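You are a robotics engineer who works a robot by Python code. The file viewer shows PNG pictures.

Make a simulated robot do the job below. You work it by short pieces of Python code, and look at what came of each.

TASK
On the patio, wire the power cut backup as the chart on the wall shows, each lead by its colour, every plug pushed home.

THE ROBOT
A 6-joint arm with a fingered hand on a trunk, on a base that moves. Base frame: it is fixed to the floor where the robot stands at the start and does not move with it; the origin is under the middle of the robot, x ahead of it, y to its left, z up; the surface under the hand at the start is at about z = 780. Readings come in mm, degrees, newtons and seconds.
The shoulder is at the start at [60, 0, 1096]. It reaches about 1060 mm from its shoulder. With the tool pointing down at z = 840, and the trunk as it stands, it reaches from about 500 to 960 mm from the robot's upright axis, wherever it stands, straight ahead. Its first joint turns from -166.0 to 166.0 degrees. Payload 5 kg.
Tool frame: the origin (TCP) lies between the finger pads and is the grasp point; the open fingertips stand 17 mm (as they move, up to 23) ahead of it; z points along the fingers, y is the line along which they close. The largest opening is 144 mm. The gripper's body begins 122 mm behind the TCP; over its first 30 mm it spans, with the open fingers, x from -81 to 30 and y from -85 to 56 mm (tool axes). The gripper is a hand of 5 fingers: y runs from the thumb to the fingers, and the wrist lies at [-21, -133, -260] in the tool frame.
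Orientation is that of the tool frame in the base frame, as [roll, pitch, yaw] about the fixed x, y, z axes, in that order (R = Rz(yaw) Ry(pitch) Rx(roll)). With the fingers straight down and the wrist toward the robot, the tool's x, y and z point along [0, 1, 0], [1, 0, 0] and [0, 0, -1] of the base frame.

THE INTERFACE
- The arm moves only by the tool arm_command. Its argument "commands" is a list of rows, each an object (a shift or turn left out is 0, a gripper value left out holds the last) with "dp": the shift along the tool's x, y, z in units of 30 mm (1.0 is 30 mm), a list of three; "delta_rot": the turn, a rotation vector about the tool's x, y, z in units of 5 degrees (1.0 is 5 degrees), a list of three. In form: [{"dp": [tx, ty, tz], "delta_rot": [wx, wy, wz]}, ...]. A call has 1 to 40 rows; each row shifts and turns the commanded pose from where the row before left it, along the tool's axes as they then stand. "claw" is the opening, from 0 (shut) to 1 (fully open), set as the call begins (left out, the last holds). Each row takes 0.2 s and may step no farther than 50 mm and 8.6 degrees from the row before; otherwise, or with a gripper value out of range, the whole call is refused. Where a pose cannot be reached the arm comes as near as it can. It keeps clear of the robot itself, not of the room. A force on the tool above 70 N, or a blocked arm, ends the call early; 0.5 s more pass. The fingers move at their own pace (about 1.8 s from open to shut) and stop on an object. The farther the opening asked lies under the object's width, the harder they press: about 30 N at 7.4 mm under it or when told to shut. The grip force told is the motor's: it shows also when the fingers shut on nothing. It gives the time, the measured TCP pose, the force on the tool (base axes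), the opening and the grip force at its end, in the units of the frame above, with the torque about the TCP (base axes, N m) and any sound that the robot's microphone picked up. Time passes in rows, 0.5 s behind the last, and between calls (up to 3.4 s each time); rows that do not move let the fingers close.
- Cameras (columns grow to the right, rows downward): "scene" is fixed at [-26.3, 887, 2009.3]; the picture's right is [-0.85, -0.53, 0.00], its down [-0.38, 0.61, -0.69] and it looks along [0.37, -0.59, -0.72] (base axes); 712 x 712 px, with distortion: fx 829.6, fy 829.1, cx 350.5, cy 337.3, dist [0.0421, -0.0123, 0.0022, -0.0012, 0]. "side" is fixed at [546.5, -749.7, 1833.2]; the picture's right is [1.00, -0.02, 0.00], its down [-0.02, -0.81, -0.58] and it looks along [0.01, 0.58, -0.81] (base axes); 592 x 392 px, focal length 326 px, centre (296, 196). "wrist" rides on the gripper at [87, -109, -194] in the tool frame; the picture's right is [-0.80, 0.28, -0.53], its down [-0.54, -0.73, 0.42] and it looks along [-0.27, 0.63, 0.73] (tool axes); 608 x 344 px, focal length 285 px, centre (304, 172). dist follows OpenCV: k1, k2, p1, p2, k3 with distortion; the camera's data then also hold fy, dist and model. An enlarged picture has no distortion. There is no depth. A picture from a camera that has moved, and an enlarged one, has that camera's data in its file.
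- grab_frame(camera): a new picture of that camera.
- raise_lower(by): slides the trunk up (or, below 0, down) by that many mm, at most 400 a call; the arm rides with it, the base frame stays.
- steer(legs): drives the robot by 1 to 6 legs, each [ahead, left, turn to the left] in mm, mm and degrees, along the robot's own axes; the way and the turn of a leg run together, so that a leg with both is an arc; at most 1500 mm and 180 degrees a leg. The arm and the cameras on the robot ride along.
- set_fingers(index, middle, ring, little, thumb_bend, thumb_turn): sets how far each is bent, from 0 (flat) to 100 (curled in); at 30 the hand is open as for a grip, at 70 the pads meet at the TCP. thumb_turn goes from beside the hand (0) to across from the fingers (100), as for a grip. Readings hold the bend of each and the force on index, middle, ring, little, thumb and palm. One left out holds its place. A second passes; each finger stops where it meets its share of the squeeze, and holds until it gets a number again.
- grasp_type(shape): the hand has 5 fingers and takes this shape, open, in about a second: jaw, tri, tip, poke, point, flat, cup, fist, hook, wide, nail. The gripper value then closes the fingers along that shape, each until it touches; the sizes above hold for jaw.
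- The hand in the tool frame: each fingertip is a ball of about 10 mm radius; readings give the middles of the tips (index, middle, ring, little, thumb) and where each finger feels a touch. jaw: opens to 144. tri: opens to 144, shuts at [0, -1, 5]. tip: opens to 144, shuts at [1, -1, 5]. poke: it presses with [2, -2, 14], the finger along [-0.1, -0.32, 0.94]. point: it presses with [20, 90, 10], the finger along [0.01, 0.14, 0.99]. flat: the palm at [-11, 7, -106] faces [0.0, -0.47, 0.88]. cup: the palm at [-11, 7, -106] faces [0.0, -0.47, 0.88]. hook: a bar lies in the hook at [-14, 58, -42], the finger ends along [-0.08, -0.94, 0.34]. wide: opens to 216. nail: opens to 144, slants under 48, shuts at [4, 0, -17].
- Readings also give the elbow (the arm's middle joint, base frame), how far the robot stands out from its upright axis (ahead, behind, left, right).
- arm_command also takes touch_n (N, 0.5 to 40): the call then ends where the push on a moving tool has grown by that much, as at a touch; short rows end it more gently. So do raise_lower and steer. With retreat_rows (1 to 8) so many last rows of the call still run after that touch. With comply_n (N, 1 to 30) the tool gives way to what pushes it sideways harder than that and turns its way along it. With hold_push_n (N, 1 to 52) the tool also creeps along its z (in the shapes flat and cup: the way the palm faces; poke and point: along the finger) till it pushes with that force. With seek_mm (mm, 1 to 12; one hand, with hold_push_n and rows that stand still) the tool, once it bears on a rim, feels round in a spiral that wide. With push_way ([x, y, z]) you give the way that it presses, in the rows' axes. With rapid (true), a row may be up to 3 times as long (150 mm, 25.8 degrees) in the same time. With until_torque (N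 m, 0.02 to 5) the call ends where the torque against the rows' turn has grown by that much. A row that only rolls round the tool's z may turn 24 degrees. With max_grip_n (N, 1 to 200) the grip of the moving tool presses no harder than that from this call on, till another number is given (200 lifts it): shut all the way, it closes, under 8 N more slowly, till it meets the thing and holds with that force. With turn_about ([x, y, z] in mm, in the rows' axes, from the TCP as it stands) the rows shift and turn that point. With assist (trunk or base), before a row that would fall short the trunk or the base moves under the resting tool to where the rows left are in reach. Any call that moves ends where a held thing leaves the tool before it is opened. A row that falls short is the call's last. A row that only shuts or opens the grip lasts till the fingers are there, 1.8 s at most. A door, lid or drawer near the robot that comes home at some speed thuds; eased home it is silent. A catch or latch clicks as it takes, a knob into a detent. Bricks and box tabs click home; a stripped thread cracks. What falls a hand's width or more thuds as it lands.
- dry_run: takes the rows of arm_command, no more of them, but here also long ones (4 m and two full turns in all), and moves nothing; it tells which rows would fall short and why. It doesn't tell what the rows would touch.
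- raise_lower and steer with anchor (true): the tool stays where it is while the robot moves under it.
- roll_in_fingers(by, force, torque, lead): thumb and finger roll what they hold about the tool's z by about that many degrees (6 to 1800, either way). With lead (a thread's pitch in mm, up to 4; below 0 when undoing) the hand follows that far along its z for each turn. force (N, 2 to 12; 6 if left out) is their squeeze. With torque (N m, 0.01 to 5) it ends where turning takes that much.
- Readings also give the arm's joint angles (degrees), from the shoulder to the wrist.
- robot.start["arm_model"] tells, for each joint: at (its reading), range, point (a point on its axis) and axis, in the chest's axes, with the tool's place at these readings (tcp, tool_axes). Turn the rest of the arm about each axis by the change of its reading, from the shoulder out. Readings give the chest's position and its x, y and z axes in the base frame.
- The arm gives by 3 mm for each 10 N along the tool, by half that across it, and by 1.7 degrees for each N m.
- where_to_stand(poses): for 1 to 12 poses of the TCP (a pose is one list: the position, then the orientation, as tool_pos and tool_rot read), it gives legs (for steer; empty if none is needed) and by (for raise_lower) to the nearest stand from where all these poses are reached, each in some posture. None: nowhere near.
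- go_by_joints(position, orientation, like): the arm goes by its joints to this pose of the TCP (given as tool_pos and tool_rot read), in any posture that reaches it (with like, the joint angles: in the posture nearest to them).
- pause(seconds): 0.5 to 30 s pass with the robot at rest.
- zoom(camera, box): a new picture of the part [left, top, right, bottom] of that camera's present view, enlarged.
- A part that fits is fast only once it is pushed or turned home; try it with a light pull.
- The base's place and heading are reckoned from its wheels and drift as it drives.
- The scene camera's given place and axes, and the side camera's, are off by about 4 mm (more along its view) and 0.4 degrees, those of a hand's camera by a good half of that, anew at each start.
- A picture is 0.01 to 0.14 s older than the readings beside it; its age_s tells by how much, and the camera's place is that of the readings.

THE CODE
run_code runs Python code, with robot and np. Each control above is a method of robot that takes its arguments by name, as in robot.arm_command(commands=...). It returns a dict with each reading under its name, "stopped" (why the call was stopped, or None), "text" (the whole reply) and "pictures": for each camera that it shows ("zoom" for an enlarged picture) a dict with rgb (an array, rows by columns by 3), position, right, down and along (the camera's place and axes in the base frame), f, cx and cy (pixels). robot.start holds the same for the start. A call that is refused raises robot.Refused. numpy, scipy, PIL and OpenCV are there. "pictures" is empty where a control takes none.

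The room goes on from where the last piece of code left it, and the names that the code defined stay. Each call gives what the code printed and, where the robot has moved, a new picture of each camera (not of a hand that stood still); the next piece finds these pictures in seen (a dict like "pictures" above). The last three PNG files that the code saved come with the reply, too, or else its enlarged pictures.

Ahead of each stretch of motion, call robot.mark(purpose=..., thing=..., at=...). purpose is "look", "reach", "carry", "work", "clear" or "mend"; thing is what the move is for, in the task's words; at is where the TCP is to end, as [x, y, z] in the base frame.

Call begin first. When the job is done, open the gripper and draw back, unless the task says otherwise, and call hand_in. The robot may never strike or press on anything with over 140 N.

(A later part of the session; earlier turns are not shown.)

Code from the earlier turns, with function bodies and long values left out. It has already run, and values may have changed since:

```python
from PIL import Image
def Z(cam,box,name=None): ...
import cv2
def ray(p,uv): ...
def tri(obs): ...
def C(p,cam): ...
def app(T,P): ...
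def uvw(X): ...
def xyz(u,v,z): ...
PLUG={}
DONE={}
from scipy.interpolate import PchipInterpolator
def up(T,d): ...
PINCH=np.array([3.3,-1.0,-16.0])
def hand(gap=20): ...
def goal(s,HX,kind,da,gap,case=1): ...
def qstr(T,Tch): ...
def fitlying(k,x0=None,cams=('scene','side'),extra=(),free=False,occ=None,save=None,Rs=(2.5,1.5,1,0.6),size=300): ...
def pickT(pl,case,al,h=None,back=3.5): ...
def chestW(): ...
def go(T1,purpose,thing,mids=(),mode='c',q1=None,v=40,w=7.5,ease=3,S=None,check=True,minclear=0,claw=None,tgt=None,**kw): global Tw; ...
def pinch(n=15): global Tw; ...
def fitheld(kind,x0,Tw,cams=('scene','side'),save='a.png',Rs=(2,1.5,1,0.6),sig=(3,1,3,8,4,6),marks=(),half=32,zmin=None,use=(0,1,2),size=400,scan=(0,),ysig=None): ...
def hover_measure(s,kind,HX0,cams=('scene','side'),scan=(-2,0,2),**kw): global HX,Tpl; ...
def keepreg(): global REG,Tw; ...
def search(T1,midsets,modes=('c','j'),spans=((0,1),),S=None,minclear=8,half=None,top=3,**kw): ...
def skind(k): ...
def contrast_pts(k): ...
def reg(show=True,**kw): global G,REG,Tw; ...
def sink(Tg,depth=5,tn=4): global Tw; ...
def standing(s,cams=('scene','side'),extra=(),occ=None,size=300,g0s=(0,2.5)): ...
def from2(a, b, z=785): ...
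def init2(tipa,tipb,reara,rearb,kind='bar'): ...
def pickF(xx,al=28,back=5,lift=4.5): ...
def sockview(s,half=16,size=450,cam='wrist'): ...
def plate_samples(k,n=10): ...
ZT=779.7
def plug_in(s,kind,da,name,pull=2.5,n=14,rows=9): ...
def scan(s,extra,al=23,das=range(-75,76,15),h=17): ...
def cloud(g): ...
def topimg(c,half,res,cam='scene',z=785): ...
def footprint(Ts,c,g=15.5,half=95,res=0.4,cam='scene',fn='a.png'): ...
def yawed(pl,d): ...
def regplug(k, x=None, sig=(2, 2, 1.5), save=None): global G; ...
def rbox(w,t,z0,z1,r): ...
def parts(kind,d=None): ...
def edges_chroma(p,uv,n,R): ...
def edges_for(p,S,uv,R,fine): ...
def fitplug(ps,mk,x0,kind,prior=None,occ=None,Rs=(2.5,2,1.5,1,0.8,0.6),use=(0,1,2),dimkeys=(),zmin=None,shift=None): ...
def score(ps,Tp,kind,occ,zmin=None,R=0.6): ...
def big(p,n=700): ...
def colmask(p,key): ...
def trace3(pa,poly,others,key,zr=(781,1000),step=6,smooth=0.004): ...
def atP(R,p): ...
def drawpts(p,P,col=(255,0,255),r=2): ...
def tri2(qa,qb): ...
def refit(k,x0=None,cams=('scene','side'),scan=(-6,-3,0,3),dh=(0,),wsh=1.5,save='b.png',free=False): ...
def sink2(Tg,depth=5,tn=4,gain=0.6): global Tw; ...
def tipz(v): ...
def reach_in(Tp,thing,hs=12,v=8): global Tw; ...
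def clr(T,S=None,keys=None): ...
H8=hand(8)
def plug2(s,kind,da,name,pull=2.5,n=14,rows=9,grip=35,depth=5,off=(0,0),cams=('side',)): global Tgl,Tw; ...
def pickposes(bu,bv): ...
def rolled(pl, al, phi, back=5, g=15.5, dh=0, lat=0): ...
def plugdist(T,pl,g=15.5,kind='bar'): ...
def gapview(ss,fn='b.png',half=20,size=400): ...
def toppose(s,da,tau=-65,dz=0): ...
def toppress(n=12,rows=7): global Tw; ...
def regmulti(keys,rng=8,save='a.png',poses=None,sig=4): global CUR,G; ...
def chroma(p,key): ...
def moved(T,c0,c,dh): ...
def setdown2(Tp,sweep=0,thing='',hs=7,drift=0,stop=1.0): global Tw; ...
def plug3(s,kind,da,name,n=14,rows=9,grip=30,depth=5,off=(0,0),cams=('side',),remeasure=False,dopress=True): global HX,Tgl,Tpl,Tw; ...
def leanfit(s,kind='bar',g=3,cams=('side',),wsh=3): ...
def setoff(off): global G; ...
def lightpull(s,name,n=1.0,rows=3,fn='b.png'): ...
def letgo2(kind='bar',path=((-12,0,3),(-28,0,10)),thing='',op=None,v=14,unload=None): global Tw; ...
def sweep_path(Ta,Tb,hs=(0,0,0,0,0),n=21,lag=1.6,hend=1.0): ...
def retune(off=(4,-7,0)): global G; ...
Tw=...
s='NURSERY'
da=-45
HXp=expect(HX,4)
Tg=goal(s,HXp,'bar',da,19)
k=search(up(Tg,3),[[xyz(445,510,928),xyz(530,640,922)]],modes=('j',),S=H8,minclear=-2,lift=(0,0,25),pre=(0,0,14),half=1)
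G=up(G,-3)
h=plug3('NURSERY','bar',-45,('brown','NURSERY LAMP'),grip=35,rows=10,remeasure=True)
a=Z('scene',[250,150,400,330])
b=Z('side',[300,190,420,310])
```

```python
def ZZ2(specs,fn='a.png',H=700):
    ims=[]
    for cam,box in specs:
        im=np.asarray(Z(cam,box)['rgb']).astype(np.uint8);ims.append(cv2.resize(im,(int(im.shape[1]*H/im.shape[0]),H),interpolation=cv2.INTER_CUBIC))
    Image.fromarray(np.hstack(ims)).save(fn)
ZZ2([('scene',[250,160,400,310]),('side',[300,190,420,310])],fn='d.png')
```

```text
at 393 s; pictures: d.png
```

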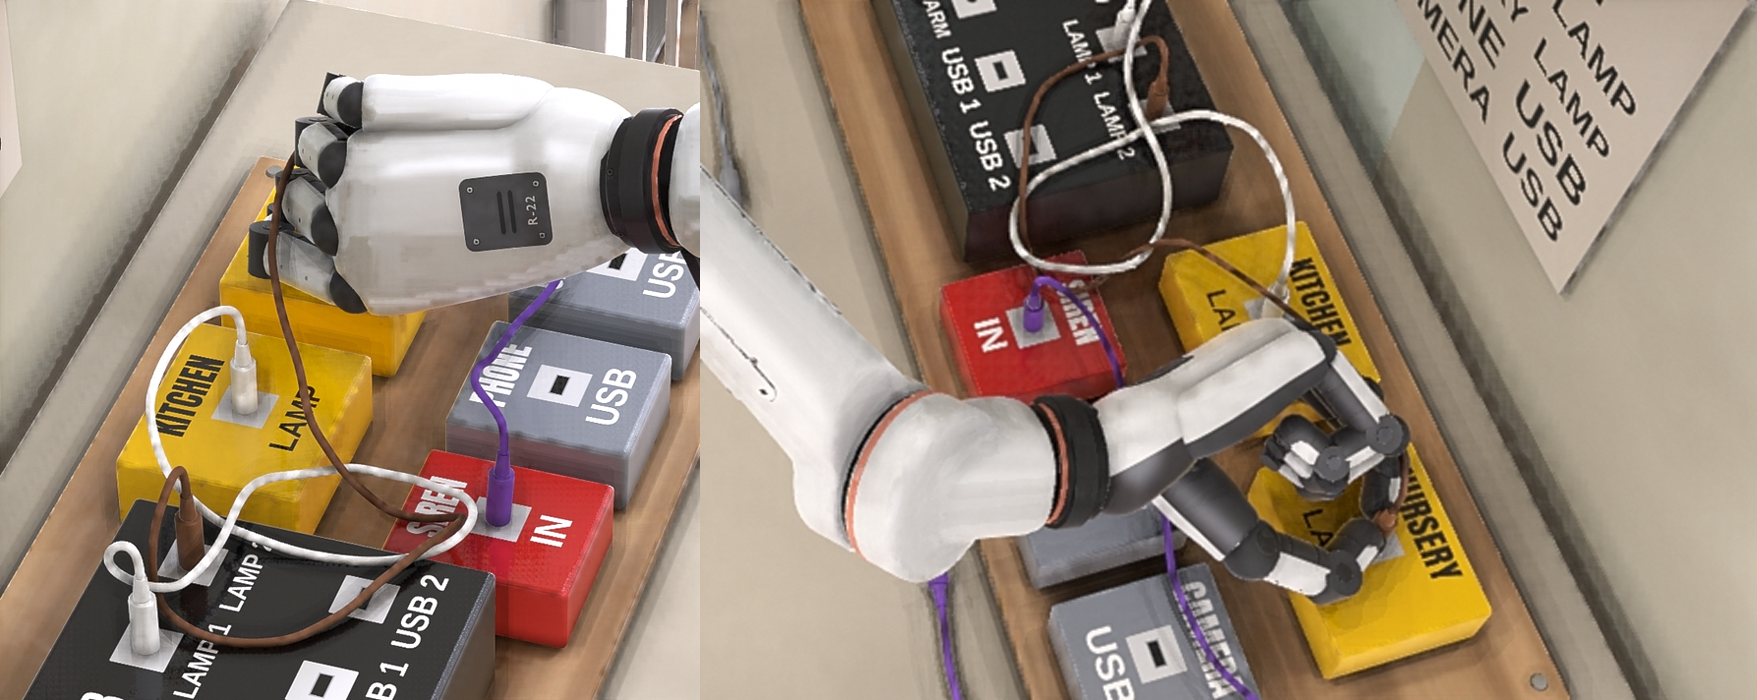

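```python
letgo2('bar',path=((-12,0,3),(-30,-12,18),(-60,-42,48)),thing='brown plug in NURSERY LAMP',op=15)
reg();gapview(['NURSERY','KITCHEN','SIREN']);CUR=None
for s_ in ('NURSERY','KITCHEN','SIREN'):
    try: standing(s_)
    except Exception as ex: print(s_,ex)
ZZ2([('scene',[250,170,430,350]),('side',[280,170,430,340])],fn='d.png')
```

```text
t395.5 pinch[ 760.6 -383.3  891.1] psi/tau[ 59.5 -65.7] F[0.1, 0.1, -0.1] Tq[-0.02, 0.0, 0.03] gap15.8 grip0.0 ff[0.0, 0.0, 0.1, 0.1, 0.0] tips[[4.4, 18.5, -14.6], [2.7, -19.4, -17.6]] q[ 41  56  78  91  59 139] err[ 2.9  8.9 -6.2] [0.2 0.1 0.3]  {"joints allow a turn about the tool's z of": [100.0, -90.0]}
pnp [ 1.3  -0.63 -1.1  -0.07 -0.23 -0.06] sd [0.08 0.03 0.02] PHONE:0.8 CAMERA:1.0 KITCHEN:0.9 NURSERY:0.8 
NURSERY gap -0.1 lean [-1.   0.2] [(77, 1.0), (48, 1.0)]
KITCHEN gap 0.4 lean [-1.8 -1.6] [(73, 0.99), (52, 0.85)]
SIREN gap 0.3 lean [ 1.5 -3.2] [(73, 1.0), (45, 1.0)]
at 396 s; pictures: scene, wrist, side, b.png, d.png
```

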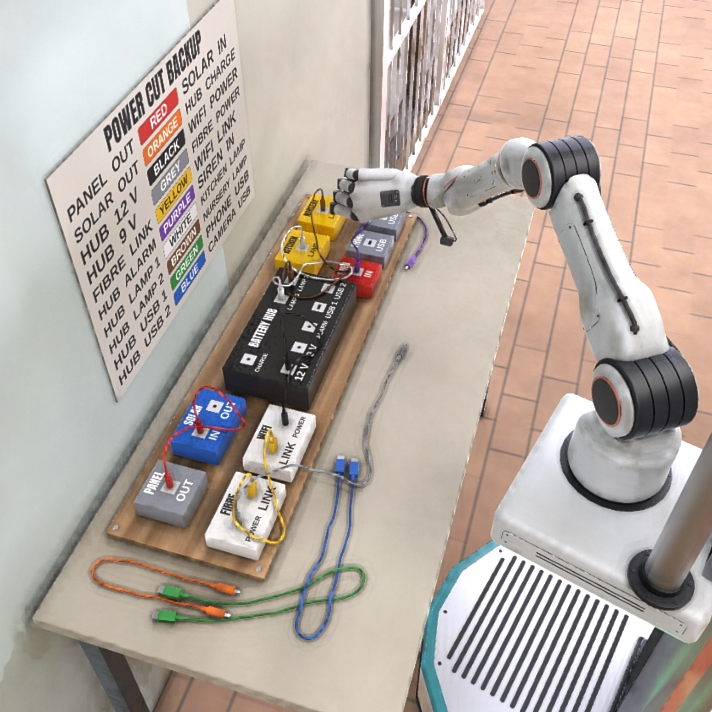

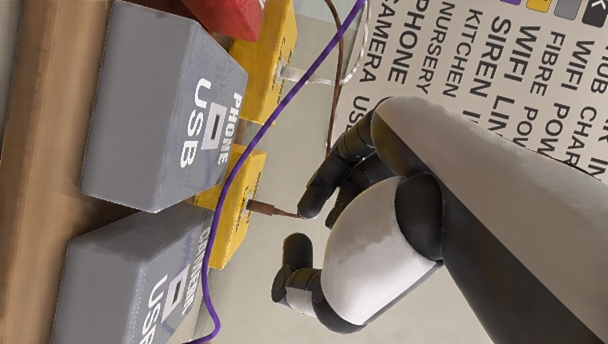

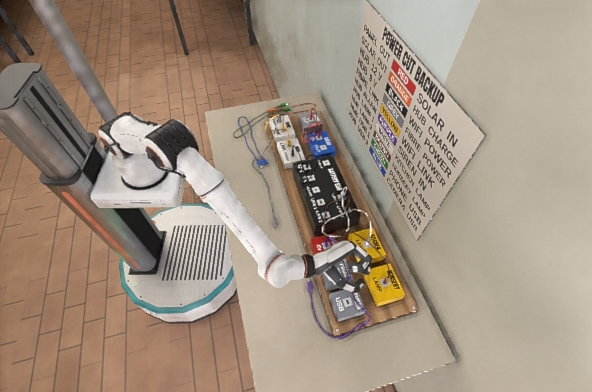

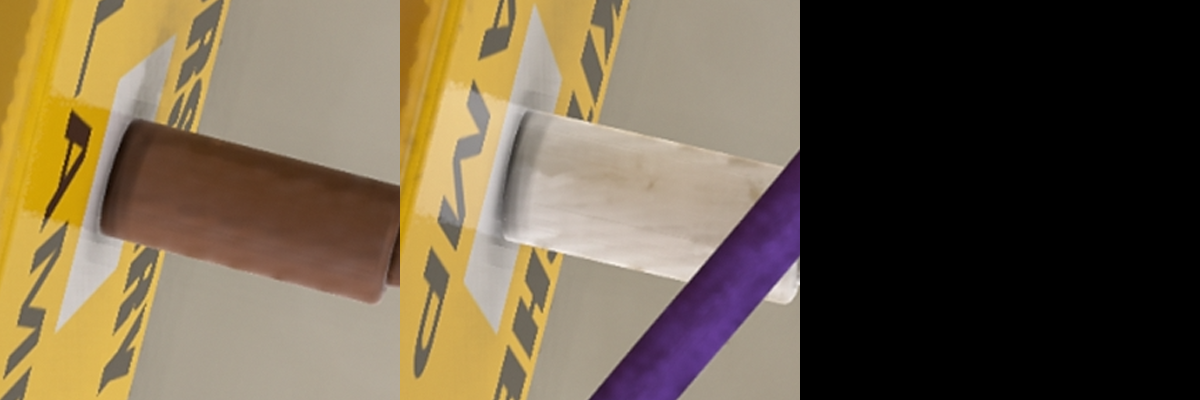

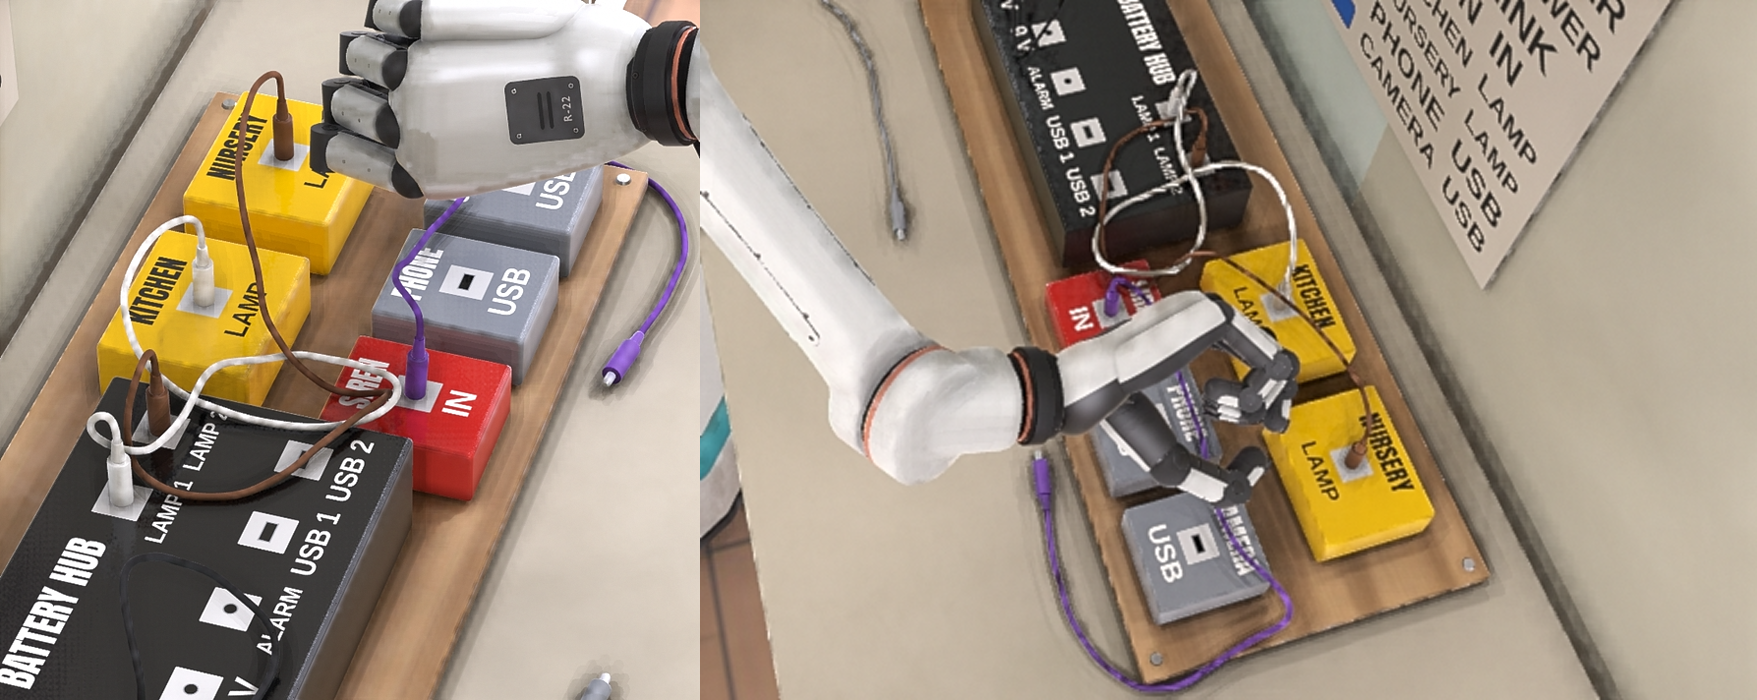

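```python
ZZ2([('scene',[255,295,345,435]),('side',[275,125,345,215])],fn='d.png',H=800)
HXp=np.array([4.5,0,-6.5,23,0,0])
for extra in ([],['ALARM']):
    for e_ in extra: DONE[e_]='x'
    print('with',extra)
    for d_ in(-30,-15,0,10,20,30,40): print('  9V',d_,clr(goal('9V',HXp,'bar',d_,-9),H8)[:3],clr(up(goal('9V',HXp,'bar',d_,-9),0),hand(15))[:2])
    for e_ in extra: DONE.pop(e_)
DONE['9V']='x'
for d_ in(-30,-15,0,10,20,30,40): print('  ALARM',d_,clr(goal('ALARM',HXp,'bar',d_,-9),H8)[:3],clr(goal('ALARM',HXp,'bar',d_,-9),hand(15))[:2])
DONE.pop('9V')
```

```text
with []
  9V -30 [(-15.9, 'plug 12V'), (-13.4, 'relief 12V'), (5.2, 'HUB')] [(-17.2, 'plug 12V'), (-14.7, 'relief 12V')]
  9V -15 [(-4.4, 'plug 12V'), (-2.0, 'relief 12V'), (5.2, 'HUB')] [(-6.1, 'plug 12V'), (-3.0, 'relief 12V')]
  9V 0 [(5.2, 'HUB'), (6.6, 'plug 12V'), (10.1, 'relief 12V')] [(3.8, 'plug 12V'), (5.2, 'HUB')]
  9V 10 [(5.2, 'HUB'), (12.5, 'plug 12V'), (16.0, 'relief 12V')] [(5.2, 'HUB'), (10.3, 'plug 12V')]
  9V 20 [(5.2, 'HUB'), (18.9, 'plug 12V'), (22.4, 'relief 12V')] [(5.2, 'HUB'), (17.3, 'plug 12V')]
  9V 30 [(5.2, 'HUB'), (25.4, 'plug 12V'), (29.0, 'relief 12V')] [(5.2, 'HUB'), (24.4, 'plug 12V')]
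  9V 40 [(5.2, 'HUB'), (20.9, 'SIREN'), (31.9, 'plug 12V')] [(5.2, 'HUB'), (20.9, 'SIREN')]
with ['ALARM']
  9V -30 [(-15.9, 'plug 12V'), (-13.4, 'relief 12V'), (5.2, 'HUB')] [(-17.2, 'plug 12V'), (-14.7, 'relief 12V')]
  9V -15 [(-4.4, 'plug 12V'), (-2.0, 'relief 12V'), (5.2, 'HUB')] [(-6.1, 'plug 12V'), (-3.0, 'relief 12V')]
  9V 0 [(-1.2, 'plug ALARM'), (2.1, 'relief ALARM'), (5.2, 'HUB')] [(-2.4, 'plug ALARM'), (0.7, 'relief ALARM')]
  9V 10 [(-9.4, 'plug ALARM'), (-5.9, 'relief ALARM'), (5.2, 'HUB')] [(-11.6, 'plug ALARM'), (-8.5, 'relief ALARM')]
  9V 20 [(-14.6, 'plug ALARM'), (-11.3, 'relief ALARM'), (5.2, 'HUB')] [(-15.6, 'plug ALARM'), (-13.4, 'relief ALARM')]
  9V 30 [(-16.2, 'relief ALARM'), (-14.6, 'plug ALARM'), (5.2, 'HUB')] [(-16.2, 'relief ALARM'), (-13.9, 'plug ALARM')]
  9V 40 [(-12.2, 'relief ALARM'), (-10.2, 'plug ALARM'), (5.2, 'HUB')] [(-10.0, 'relief ALARM'), (-9.5, 'plug ALARM')]
  ALARM -30 [(-15.3, 'plug 9V'), (-12.8, 'relief 9V'), (5.2, 'HUB')] [(-17.3, 'plug 9V'), (-14.8, 'relief 9V')]
  ALARM -15 [(-3.9, 'plug 9V'), (-1.7, 'relief 9V'), (5.2, 'HUB')] [(-5.9, 'plug 9V'), (-2.6, 'relief 9V')]
  ALARM 0 [(5.2, 'HUB'), (7.3, 'plug 9V'), (10.8, 'relief 9V')] [(4.7, 'plug 9V'), (5.2, 'HUB')]
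  ALARM 10 [(5.2, 'HUB'), (13.4, 'plug 9V'), (16.8, 'relief 9V')] [(5.2, 'HUB'), (11.0, 'plug 9V')]
  ALARM 20 [(5.2, 'HUB'), (19.7, 'plug 9V'), (23.2, 'relief 9V')] [(5.2, 'HUB'), (18.0, 'plug 9V')]
  ALARM 30 [(5.2, 'HUB'), (26.2, 'plug 9V'), (29.7, 'relief 9V')] [(5.2, 'HUB'), (25.1, 'plug 9V')]
  ALARM 40 [(5.2, 'HUB'), (20.8, 'SIREN'), (32.7, 'plug 9V')] [(5.2, 'HUB'), (20.8, 'SIREN')]
at 396 s; pictures: none, as the robot has not moved
```

```python
ZZ2([('scene',[255,295,345,435]),('side',[275,125,345,215])],fn='e.png',H=800)
import os;print(os.getcwd(),[ (f,os.path.getmtime(f)) for f in os.listdir('.') if f in('a.png','d.png','e.png')])
```

```text
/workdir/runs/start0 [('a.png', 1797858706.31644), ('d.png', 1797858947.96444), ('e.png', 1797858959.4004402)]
at 396 s; pictures: none, as the robot has not moved
```

View /workdir/runs/start0/e.png

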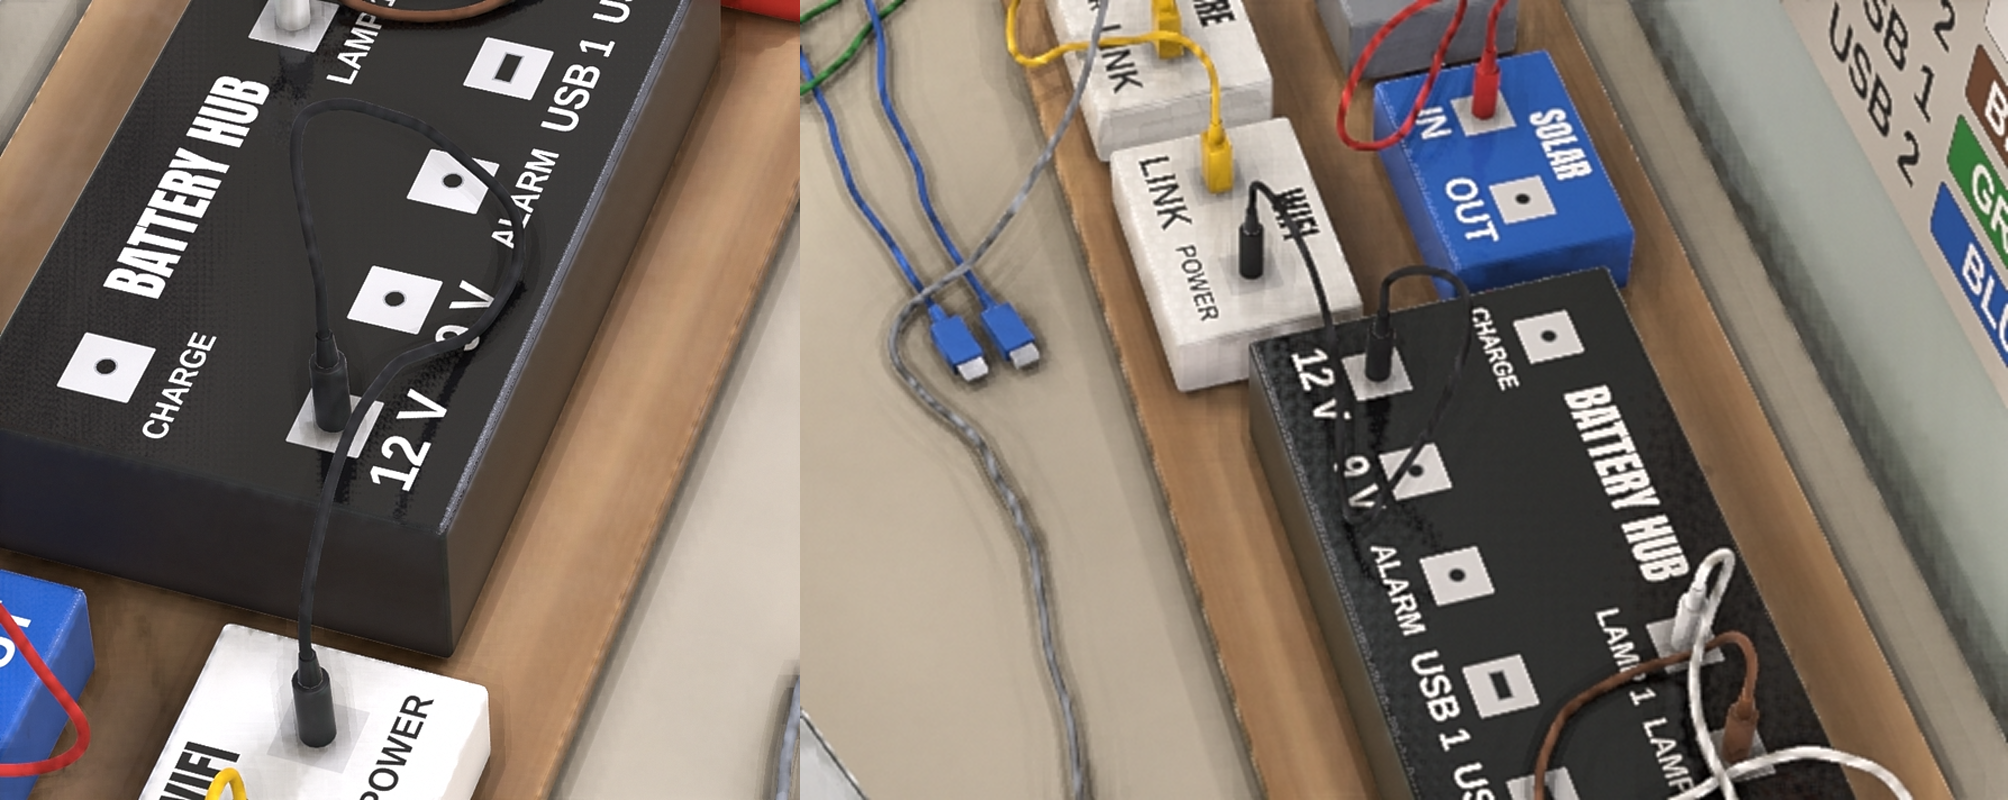

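```python
pa=C(Z('scene',[255,295,345,435]),'scene');pb=C(Z('side',[275,125,345,215]),'side')
Ha=np.asarray(pa['rgb']).shape;Hb=np.asarray(pb['rgb']).shape;print(Ha,Hb)
A=np.array([(325,335),(318,280),(303,210),(295,150),(305,115),(340,103),(390,112),(440,145),(490,185),(518,230),(517,280),(495,320),(450,345),(400,365),(365,400),(340,450),(320,520),(308,590),(306,640)],float)*Ha[0]/800
B=(np.array([(1382,315),(1386,285),(1410,270),(1445,275),(1465,305),(1460,360),(1440,410),(1410,460),(1385,500),(1360,522),(1348,505),(1350,460),(1345,410),(1335,360),(1322,300),(1298,240),(1272,195),(1256,185)],float)-[800,0])*Hb[0]/800
def dens(P,n=400):
    s=np.r_[0,np.cumsum(np.linalg.norm(np.diff(P,axis=0),axis=1))];t=np.linspace(0,s[-1],n);return np.c_[PchipInterpolator(s,P[:,0])(t),PchipInterpolator(s,P[:,1])(t)]
def match(pa,A,pb,B,n=60,m=300):
    Ad=dens(A,n);Bd=dens(B,m);ra=[ray(pa,p) for p in Ad];rb=[ray(pb,p) for p in Bd]
    oa=ra[0][0];ob=rb[0][0];da_=np.array([r[1] for r in ra]);db=np.array([r[1] for r in rb]);N=np.cross(da_[:,None],db[None]);D=np.abs(N@(ob-oa))/np.linalg.norm(N,axis=2)
    acc=D[0]+np.arange(m)*0.05;bk=[];jj=np.arange(m);st_=(jj[:,None]-jj[None]);pen=np.where(st_<0,1e6,0.01*(st_-m/n)**2)
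    for i in range(1,n):
        M=acc[None]+pen;b=M.argmin(1);acc=M.min(1)+D[i];bk.append(b)
    j=[(acc+(m-jj)*0.05).argmin()]
    for b in bk[::-1]: j.append(b[j[-1]])
    j=j[::-1];return np.array([tri([(pa,Ad[i]),(pb,Bd[j[i]])])[0] for i in range(n)]),D[np.arange(n),j]
P,D=match(pa,A,pb,B);BLK=P
for p,d in list(zip(uvw(P),D))[::2]: print(p.round(0),round(d,1))
```

```text
(712, 712, 3) (392, 592, 3)
[ 81. 611. 896.] 0.2
[ 81. 612. 911.] 0.2
[ 85. 614. 922.] 0.1
[ 90. 618. 930.] 0.3
[ 98. 623. 936.] 0.1
[106. 627. 942.] 0.2
[118. 631. 944.] 0.2
[129. 630. 946.] 0.2
[143. 624. 937.] 0.2
[153. 617. 927.] 0.4
[160. 609. 917.] 0.3
[163. 602. 907.] 0.4
[167. 594. 896.] 0.2
[170. 587. 885.] 0.2
[170. 579. 874.] 0.1
[164. 575. 866.] 0.0
[155. 574. 860.] 2.7
[148. 576. 851.] 2.5
[138. 580. 849.] 0.0
[122. 585. 856.] 0.0
[100. 588. 873.] 0.0
[ 77. 588. 889.] 0.0
[ 57. 588. 899.] 0.0
[ 42. 587. 901.] 0.9
[ 29. 587. 900.] 0.8
[ 17. 586. 899.] 0.0
[  4. 584. 898.] 0.1
[ -5. 583. 893.] 0.2
[-13. 582. 887.] 0.3
[-20. 582. 880.] 2.9
at 396 s; pictures: 1894_zoom.png, 1895_zoom.png
```

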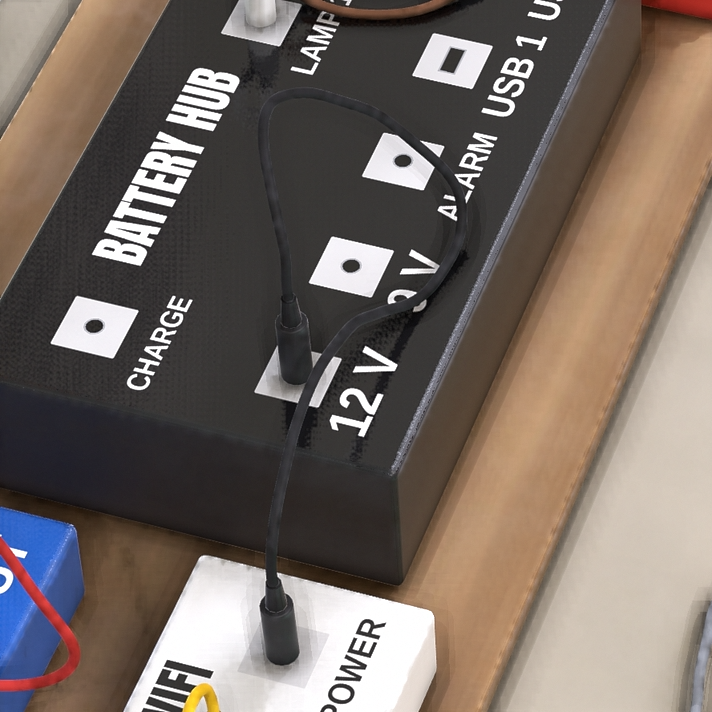

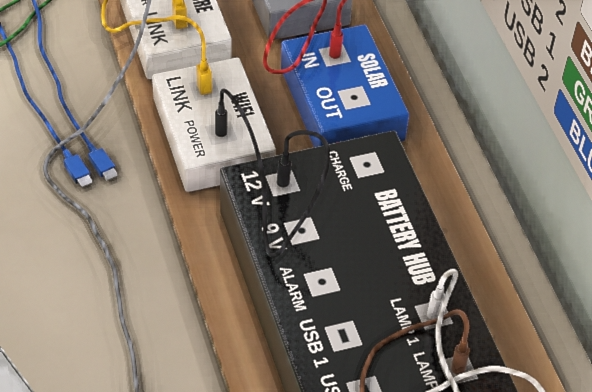

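```python
CUR=None;x_,im=fitlying('gy2');Image.fromarray(im).save('f.png');pl=x_[:4].copy();PLUG['gy2']=pl
for dy in(0,5):
    p2=pl.copy();p2[3]+=dy;print(dy,qstr(pickT(p2,1,27,back=5),chestW()),qstr(up(pickT(p2,1,27,back=5),24),chestW()),clr(pickT(p2,1,27,back=5),hand(15)))
p2=pl.copy();p2[3]+=3;Tp=pickT(p2,1,27,back=5);Th=up(Tp,24)
k=search(Th,[[],[xyz(400,500,900)],[xyz(420,520,915),xyz(300,440,870)]],modes=('j',),S=hand(15),minclear=8,lift=(0,0,8),pre=(0,0,20),half=1);print(k)
```

```text
gy2 [ 483.92 -133.42  784.79  -81.66   -0.02    0.  ] uv [250.83 434.81 784.79] ang -6 [(111, 0.93), (124, 0.93)]
0 [-1, 48, 94, -54, 92, 170] / [-1, 48, 94, -179, -92, 44]x self95 arm89 [-1, 45, 95, -55, 94, 168] / [-1, 45, 95, -178, -94, 44]x self95 arm113 [(-1.0, 'TABLE'), (15.7, 'BOARD'), (41.2, 'HUB'), (57.1, 'relief 12V')]
5 [-2, 47, 97, -55, 89, 170] / [-2, 47, 97, 177, -89, 42]x self98 arm89 [-2, 44, 98, -56, 91, 168] / [-2, 44, 98, 178, -91, 41]x self98 arm113 [(-1.0, 'TABLE'), (16.3, 'BOARD'), (45.6, 'HUB'), (56.9, 'relief 12V')]
649 mids 1 j  {'ok': True, 'q': [-2, 45, 97, -56, 92, 168], 'marg': 4, 'jump': 4, 'clear': (22.9, 'relief SIREN', (8, 42, -26)), 'arm': 126, 'selfc': 98, 'rot': 152, 'jt': 313, 'mid': (22.9, 'relief SIREN')}
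651 mids 2 j  {'ok': True, 'q': [-2, 45, 97, -56, 92, 168], 'marg': 4, 'jump': 4, 'clear': (27.9, 'TABLE', (-62, 24, -57)), 'arm': 127, 'selfc': 98, 'rot': 152, 'jt': 315, 'mid': (30.6, 'relief SIREN')}
5690 mids 0 j  {'ok': True, 'q': [-2, 45, 97, -56, 92, 168], 'marg': 4, 'jump': 4, 'clear': (1.3, 'relief SIREN', (8, 42, -26)), 'arm': 124, 'selfc': 98, 'rot': 152, 'jt': 307, 'mid': (1.3, 'relief SIREN')}
569,636,888 ψ59 τ-65 e4 | 557,625,898 ψ64 τ-64 e0 | 508,582,899 ψ77 τ-58 e-7 | 435,524,899 ψ100 τ-43 e-16 | 378,488,898 ψ127 τ-23 e-22 | 303,456,877 ψ160 τ5 e-17 | 253,437,848 ψ-175 τ22 e-4 | 245,435,814 ψ-168 τ26 e0
{'mids': [array([ 584.53, -261.4 ,  900.  ])], 'mode': 'j', 'q1': array([ -1.67,  44.51,   0.  ,  96.57, -55.53,  92.36, 167.6 ]), 'lift': (0, 0, 8), 'pre': (0, 0, 20)}
at 396 s; pictures: f.png
```

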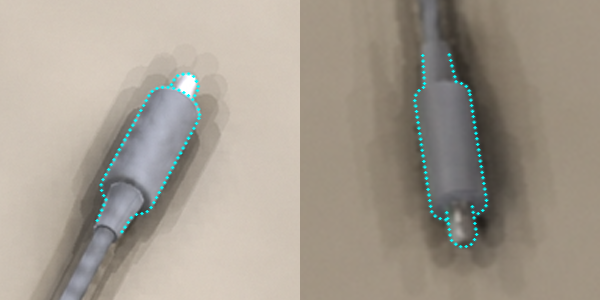

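```python
Tp=pickT(pl,1,27,back=5);Th=up(Tp,24)
k=search(Th,[[xyz(490,530,912),xyz(340,445,885)]],modes=('j',),S=hand(15),minclear=8,lift=(0,0,8),pre=(0,0,20),half=1)
go(Th,'reach','grey lead, free plug',S=hand(15),v=34,w=7,ease=4,tgt=Tp,**k)
retune((3,-7,0));CUR='gy';regmulti(['gy2','pu1'],rng=8);reg()
```

```text
641 mids 0 j  {'ok': True, 'q': [-1, 45, 95, -55, 94, 168], 'marg': 4, 'jump': 3, 'clear': (27.9, 'TABLE', (-62, 24, -57)), 'arm': 127, 'selfc': 96, 'rot': 150, 'jt': 317, 'mid': (45.4, 'relief SIREN')}
569,636,888 ψ59 τ-65 e4 | 555,615,904 ψ64 τ-64 e0 | 509,552,911 ψ75 τ-57 e-6 | 453,500,909 ψ96 τ-44 e-16 | 391,463,898 ψ122 τ-23 e-20 | 324,442,880 ψ154 τ3 e-16 | 260,436,852 ψ179 τ21 e-5 | 245,435,814 ψ-171 τ27 e0
26 {'ok': True, 'q': [-1, 45, 95, -55, 94, 168], 'marg': 4, 'jump': 2, 'clear': (27.9, 'TABLE', (-62, 24, -57)), 'arm': 117, 'selfc': 96, 'rot': 150, 'jt': 318, 'mid': (45.3, 'relief SIREN')}
t401.1 pinch[ 480.7 -123.9  817.5] psi/tau[-171.1   26.9] F[0.7, -0.2, -0.3] Tq[-0.01, 0.0, 0.0] gap15.8 grip0.1 ff[0.1, 0.1, 0.0, 0.1, 0.0] tips[[4.4, 18.5, -14.6], [2.7, -19.4, -17.6]] q[ -1  46  95 -55  94 168] err[-2.4  4.6  2.7] [0.1 0.  0.6]  {"joints allow a turn about the tool's z of": [0.0, -170.0]}
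gy2 [-2.1 -1.1] [(80, 0.91)]; 
regmulti [ 0.01 -2.35  0.27 -0.   -0.   -0.  ] res [-0.1 -0. ] offset [ 3.01 -9.35  0.27]
pnp: no plates in view
at 401 s; pictures: scene, wrist, side, a.png
```

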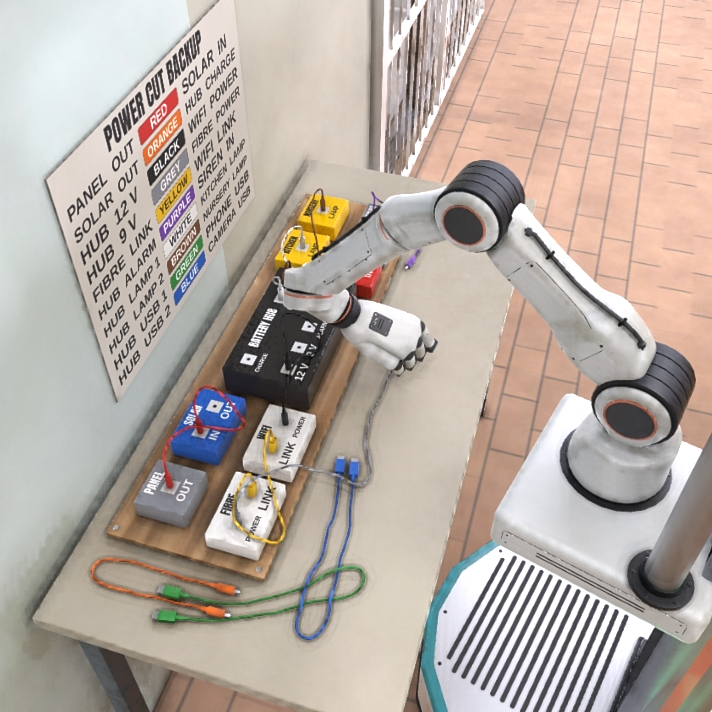

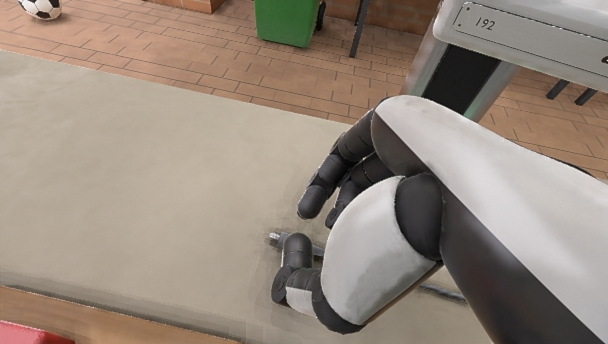

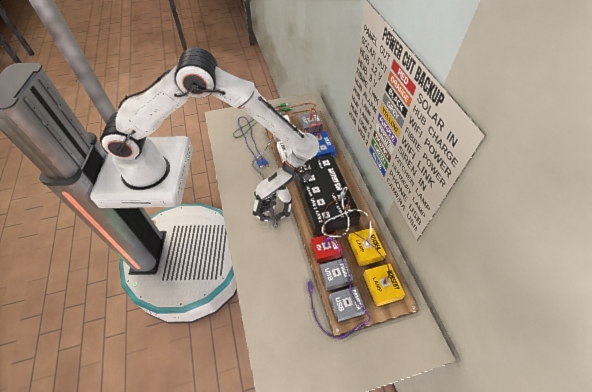

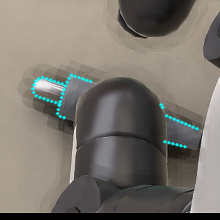

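```python
setdown2(Tp,0,'grey lead, free plug');CUR=None
HX,Tpl=fitheld('bar',[4.5,0,-9.3,27,0,0],Tw,scan=(-6,-3,0,3),cams=('side',),sig=(3,3,3,3,8,3))
```

```text
set: F [1.0, -0.7, -0.5] None 
down: dz -0.8 [-0.6, -0.2, 2.2] [[-1.7, 11.4, -6.7], None, None, None, [-3.2, -18.6, -6.5]] (True, False)
held [ 4.47 -0.24 -8.77 27.3  -0.02  0.  ] back 4.4 [(123, 0.85), (124, 0.9)] [[-0.0, 0.0], [-0.3, -0.0]]
at 404 s; pictures: scene, wrist, side, a.png
```

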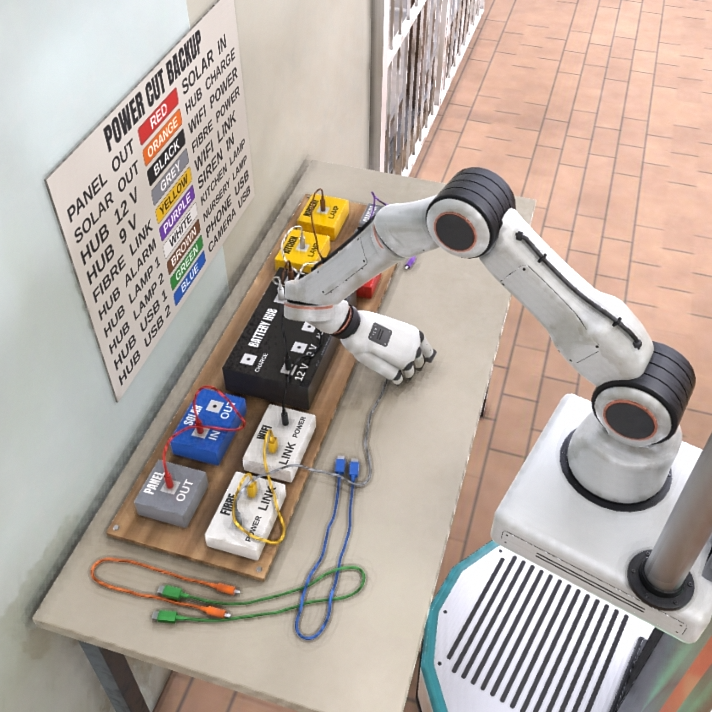

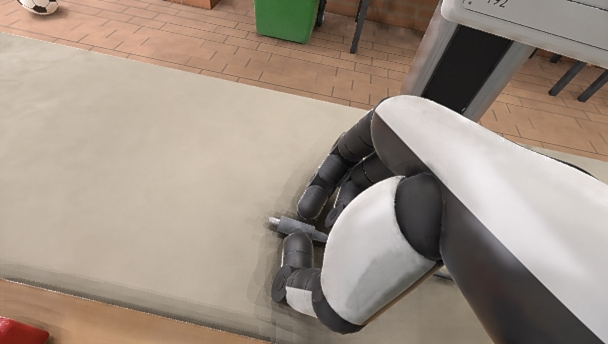

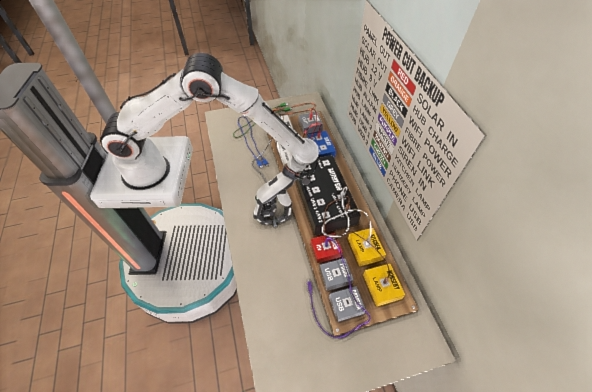

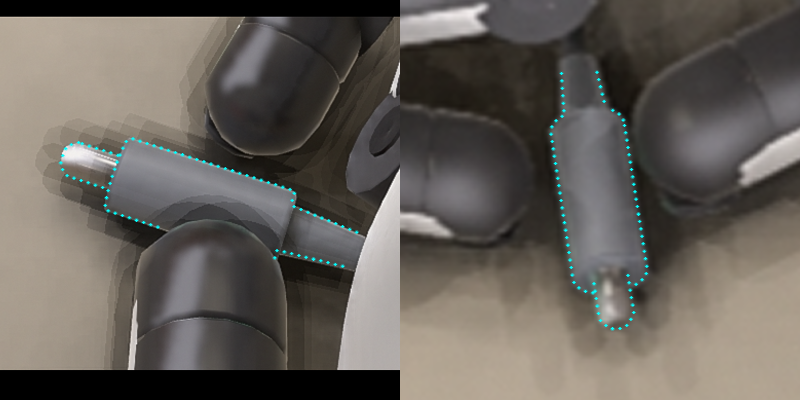

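```python
pinch(15);HX,Tpl=fitheld('bar',[4.5,-0.6,-8.5,27,0,0],Tw,scan=(-3,0,3),cams=('side',))
G=up(G,ZT+11-app(Tw,PINCH)[2]);keepreg()
s='9V';da=15;HXp=np.array([4.3,-0.2,-6.5,23,-2,0.])
Tg=goal(s,HXp,'bar',da,19);print(clr(goal(s,HXp,'bar',da,-9),H8),qstr(Tg,chestW()))
k=search(up(Tg,3),[[xyz(225,470,900),xyz(160,565,950)]],modes=('j',),S=H8,minclear=-2,lift=(0,0,25),pre=(0,0,22),half=1);print(k)
```

```text
t405.1 pinch[ 481.5 -120.8  789.4] psi/tau[-171.1   27. ] F[0.4, -1.2, 2.2] Tq[0.05, -0.02, -0.01] gap5.8 grip11.9 ff[6.4, 0.1, 0.0, 0.0, 7.6] tips[[4.8, 12.2, -15.6], [4.7, -14.0, -17.7]] q[ -1  49  94 -54  91 170] err[-2.8  7.8 -0.5] [-0.  -0.   0.6]  {'mean force': [0.3, -0.14, 2.39], 'touch': [[3.0, 4.7, -14.3], None, None, None, [2.0, -8.3, -13.8]], "joints allow a turn about the tool's z of": [0.0, -160.0]}
held [ 4.93 -0.62 -9.77 27.04 -2.06  0.  ] back 4.3 [(99, 0.78), (84, 0.81)] [[-0.0, 0.0], [-0.1, 0.0]]
[(6.2, 'HUB'), (15.7, 'plug 12V'), (19.2, 'relief 12V'), (58.3, 'TABLE')] [25, 42, 105, 49, 94, 112] / [25, 42, 105, -75, -94, -12] self110 arm154
488 mids 0 j  {'ok': True, 'q': [25, 41, 105, 49, 94, 112], 'marg': 1, 'jump': 3, 'clear': (-1.1, 'TABLE', (3, 12, -15)), 'arm': 90, 'selfc': 95, 'rot': 113, 'jt': 238, 'mid': (46.5, 'BOARD')}
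246,435,790 ψ-171 τ27 e0 | 246,436,822 ψ-173 τ25 e-1 | 237,450,867 ψ175 τ12 e-8 | 220,477,907 ψ158 τ-11 e-13 | 193,515,933 ψ143 τ-34 e-12 | 162,561,949 ψ130 τ-55 e-6 | 143,596,936 ψ122 τ-65 e0 | 140,602,905 ψ119 τ-67 e2
{'mids': [array([511.48, -99.57, 900.  ]), array([587.08, -12.77, 950.  ])], 'mode': 'j', 'q1': array([ 24.91,  41.29,   0.  , 104.98,  48.67,  93.99, 112.32]), 'lift': (0, 0, 25), 'pre': (0, 0, 22)}
at 405 s; pictures: scene, wrist, side, a.png
```

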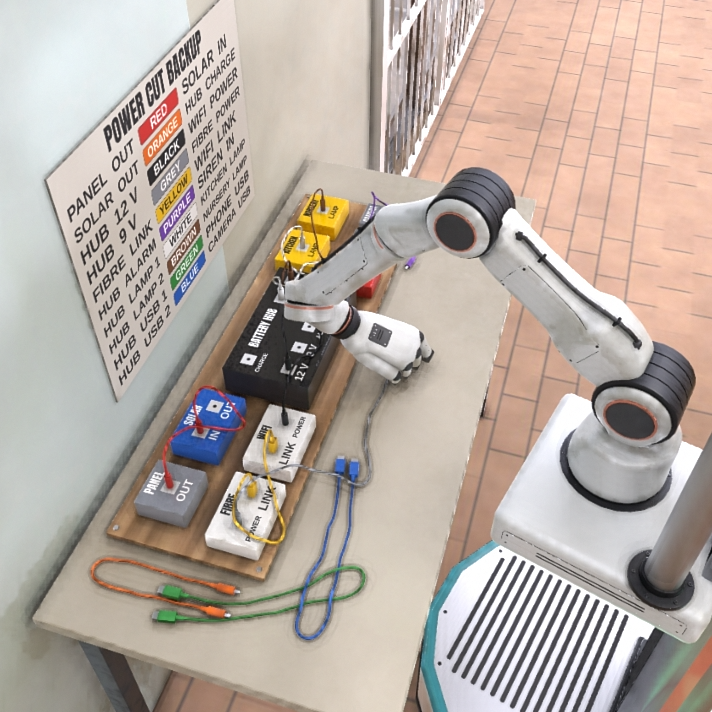

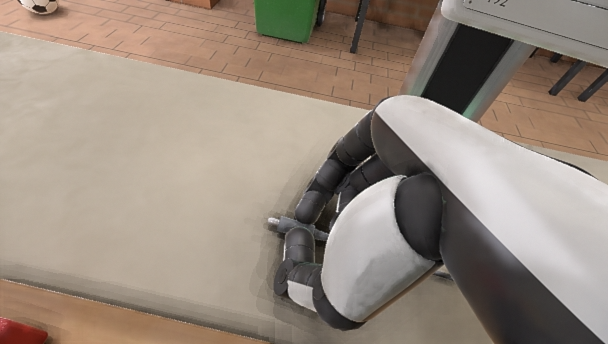

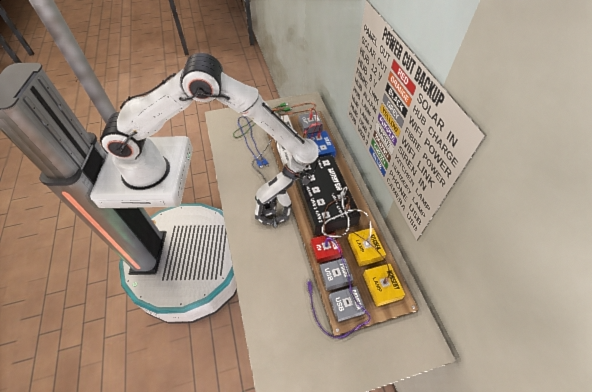

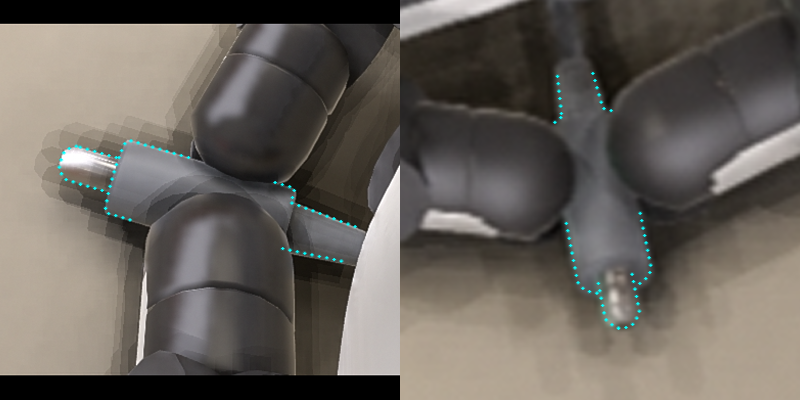

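```python
go(up(Tg,3),'carry','grey plug to HUB 9 V',S=H8,minclear=-2,v=30,w=6.5,ease=4,**k)
G=up(G,-3);keepreg();reg(rng=10);CUR=None;e=hover_measure(s,'bar',HXp)
```

```text
22 {'ok': True, 'q': [25, 41, 105, 49, 94, 112], 'marg': 1, 'jump': 2, 'clear': (-1.1, 'TABLE', (3, 12, -15)), 'arm': 90, 'selfc': 95, 'rot': 113, 'jt': 238, 'mid': (43.1, 'BOARD')}
t409.9 pinch[615.   24.2 903.5] psi/tau[119.9 -67.1] F[-0.7, 0.0, 0.1] Tq[-0.01, 0.0, 0.0] gap2.7 grip7.1 ff[7.5, 0.0, 0.1, 0.0, 7.5] tips[[5.0, 10.7, -16.0], [2.6, -13.2, -17.9]] q[ 25  42 105  49  94 112] err[-3.1  8.8 -1.4] [0.2 0.  0.4]  {'touch': [[3.6, 3.6, -11.6], None, None, None, [2.8, -6.8, -10.8]], "joints allow a turn about the tool's z of": [120.0, -110.0]}
pnp [-2.87 -0.54  0.69  0.16 -0.01 -0.11] sd [0.18 0.21 0.05] PANEL:0.8 W_POW:0.6 CHARGE:0.8 9V:0.8 12V:0.8 ALARM:1.0 F_POW:0.4 F_LINK:0.5 W_LINK:0.8 
pnp [ 0.    0.04 -0.01  0.   -0.01  0.03] sd [0.19 0.21 0.05] PANEL:0.8 W_POW:0.6 CHARGE:0.8 9V:0.8 12V:0.8 ALARM:1.0 F_POW:0.5 F_LINK:0.4 W_LINK:0.8 
held [ 3.98 -0.13 -7.58 18.48 -3.08  0.  ] back 3.3 [(90, 0.96), (56, 0.5), (37, 0.97)] [[-0.0, -0.0], [-0.1, -0.2], [-0.0, 0.0]]
tip-socket (u,v,z) [ 1.12 -4.58 17.99] lean(u,v) deg [ 2. -4.] yaw 15.2
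at 410 s; pictures: scene, wrist, side, a.png
```

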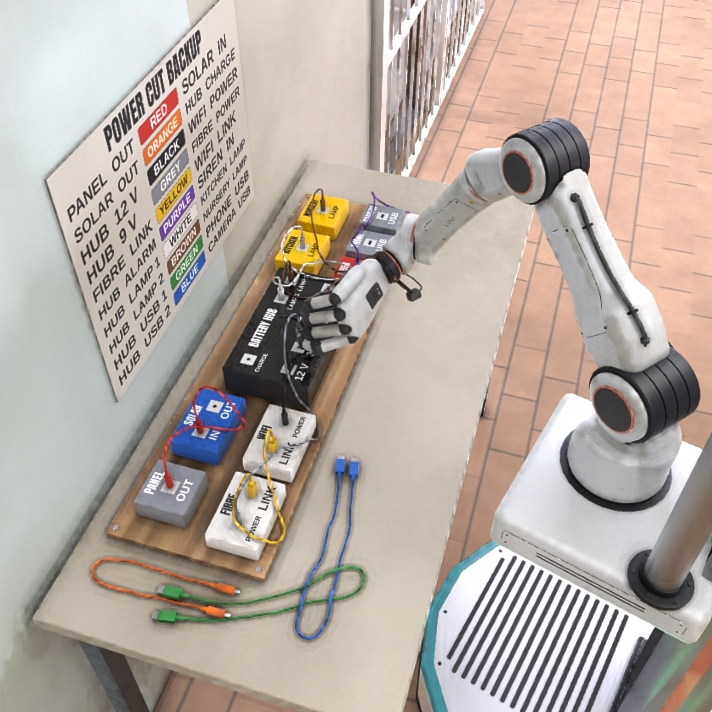

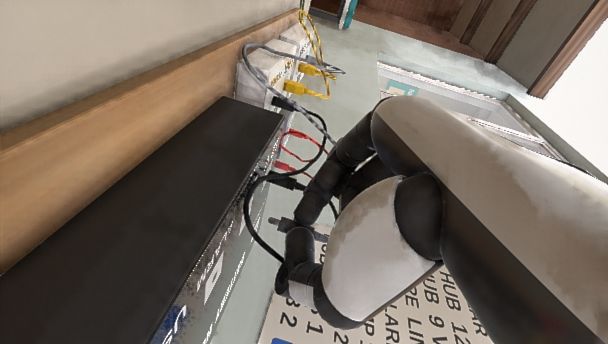

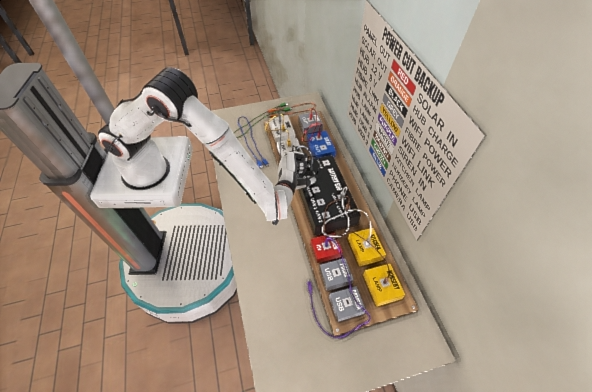

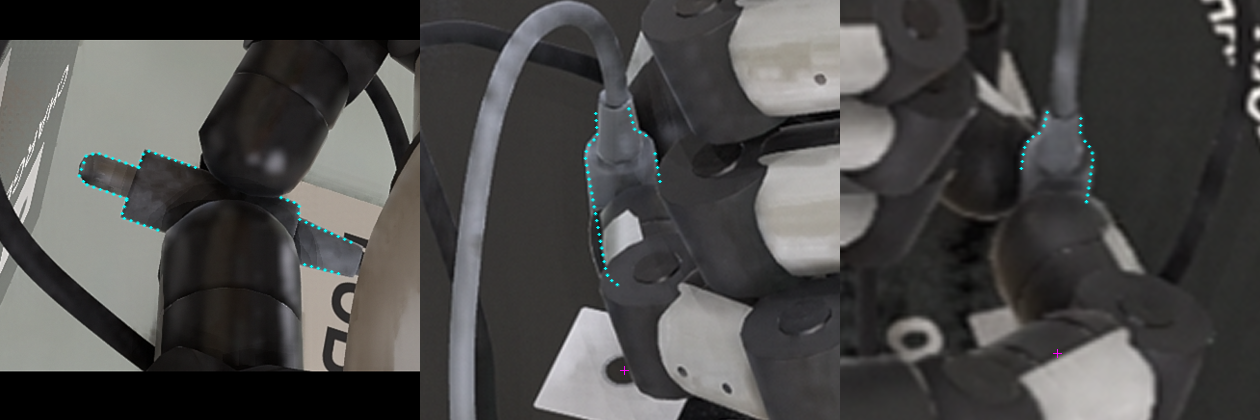

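```python
h=plug3('9V','bar',15,('grey','HUB 9 V'),grip=35,rows=10,remeasure=True,cams=('scene','side'));print(h)
```

```text
seated clearance [(5.0, 'HUB'), (16.1, 'plug 12V'), (19.6, 'relief 12V'), (38.7, 'TABLE')]
pnp [ 1.35  0.32 -1.93 -0.13  0.08  0.01] sd [0.68 2.4  0.35] W_LINK:0.5 W_POW:0.7 REJECTED
at 3.5: reading [0.04 0.15 5.36] camera [0.04 0.15 5.36] [-0.4, 0.4, 0.8]
held [ 3.93  0.09 -6.63 21.47 -1.95  0.  ] back 4.0 [(96, 0.86), (66, 0.98), (35, 0.8)] [[0.0, -0.0], [0.1, 0.2], [0.3, 0.1]]
tip-socket (u,v,z) [-1.19  1.84  5.2 ] lean(u,v) deg [-1.9  2.2] yaw 14.7
entered: tool vs rim pose [-0.79  0.   -2.48] F(u,v,z) [-0.23 -1.28 -0.2 ] stop 
press: sank 8.3 F [-1.0, 0.5, 12.4] mean [-0.75, 0.31, 8.04] grip 29.7 [[0.8, 4.3, -8.3], None, None, None, [0.9, -6.2, -9.0]] heard: snap 
snap
at 415 s; pictures: scene, wrist, side, c.png, b.png
```

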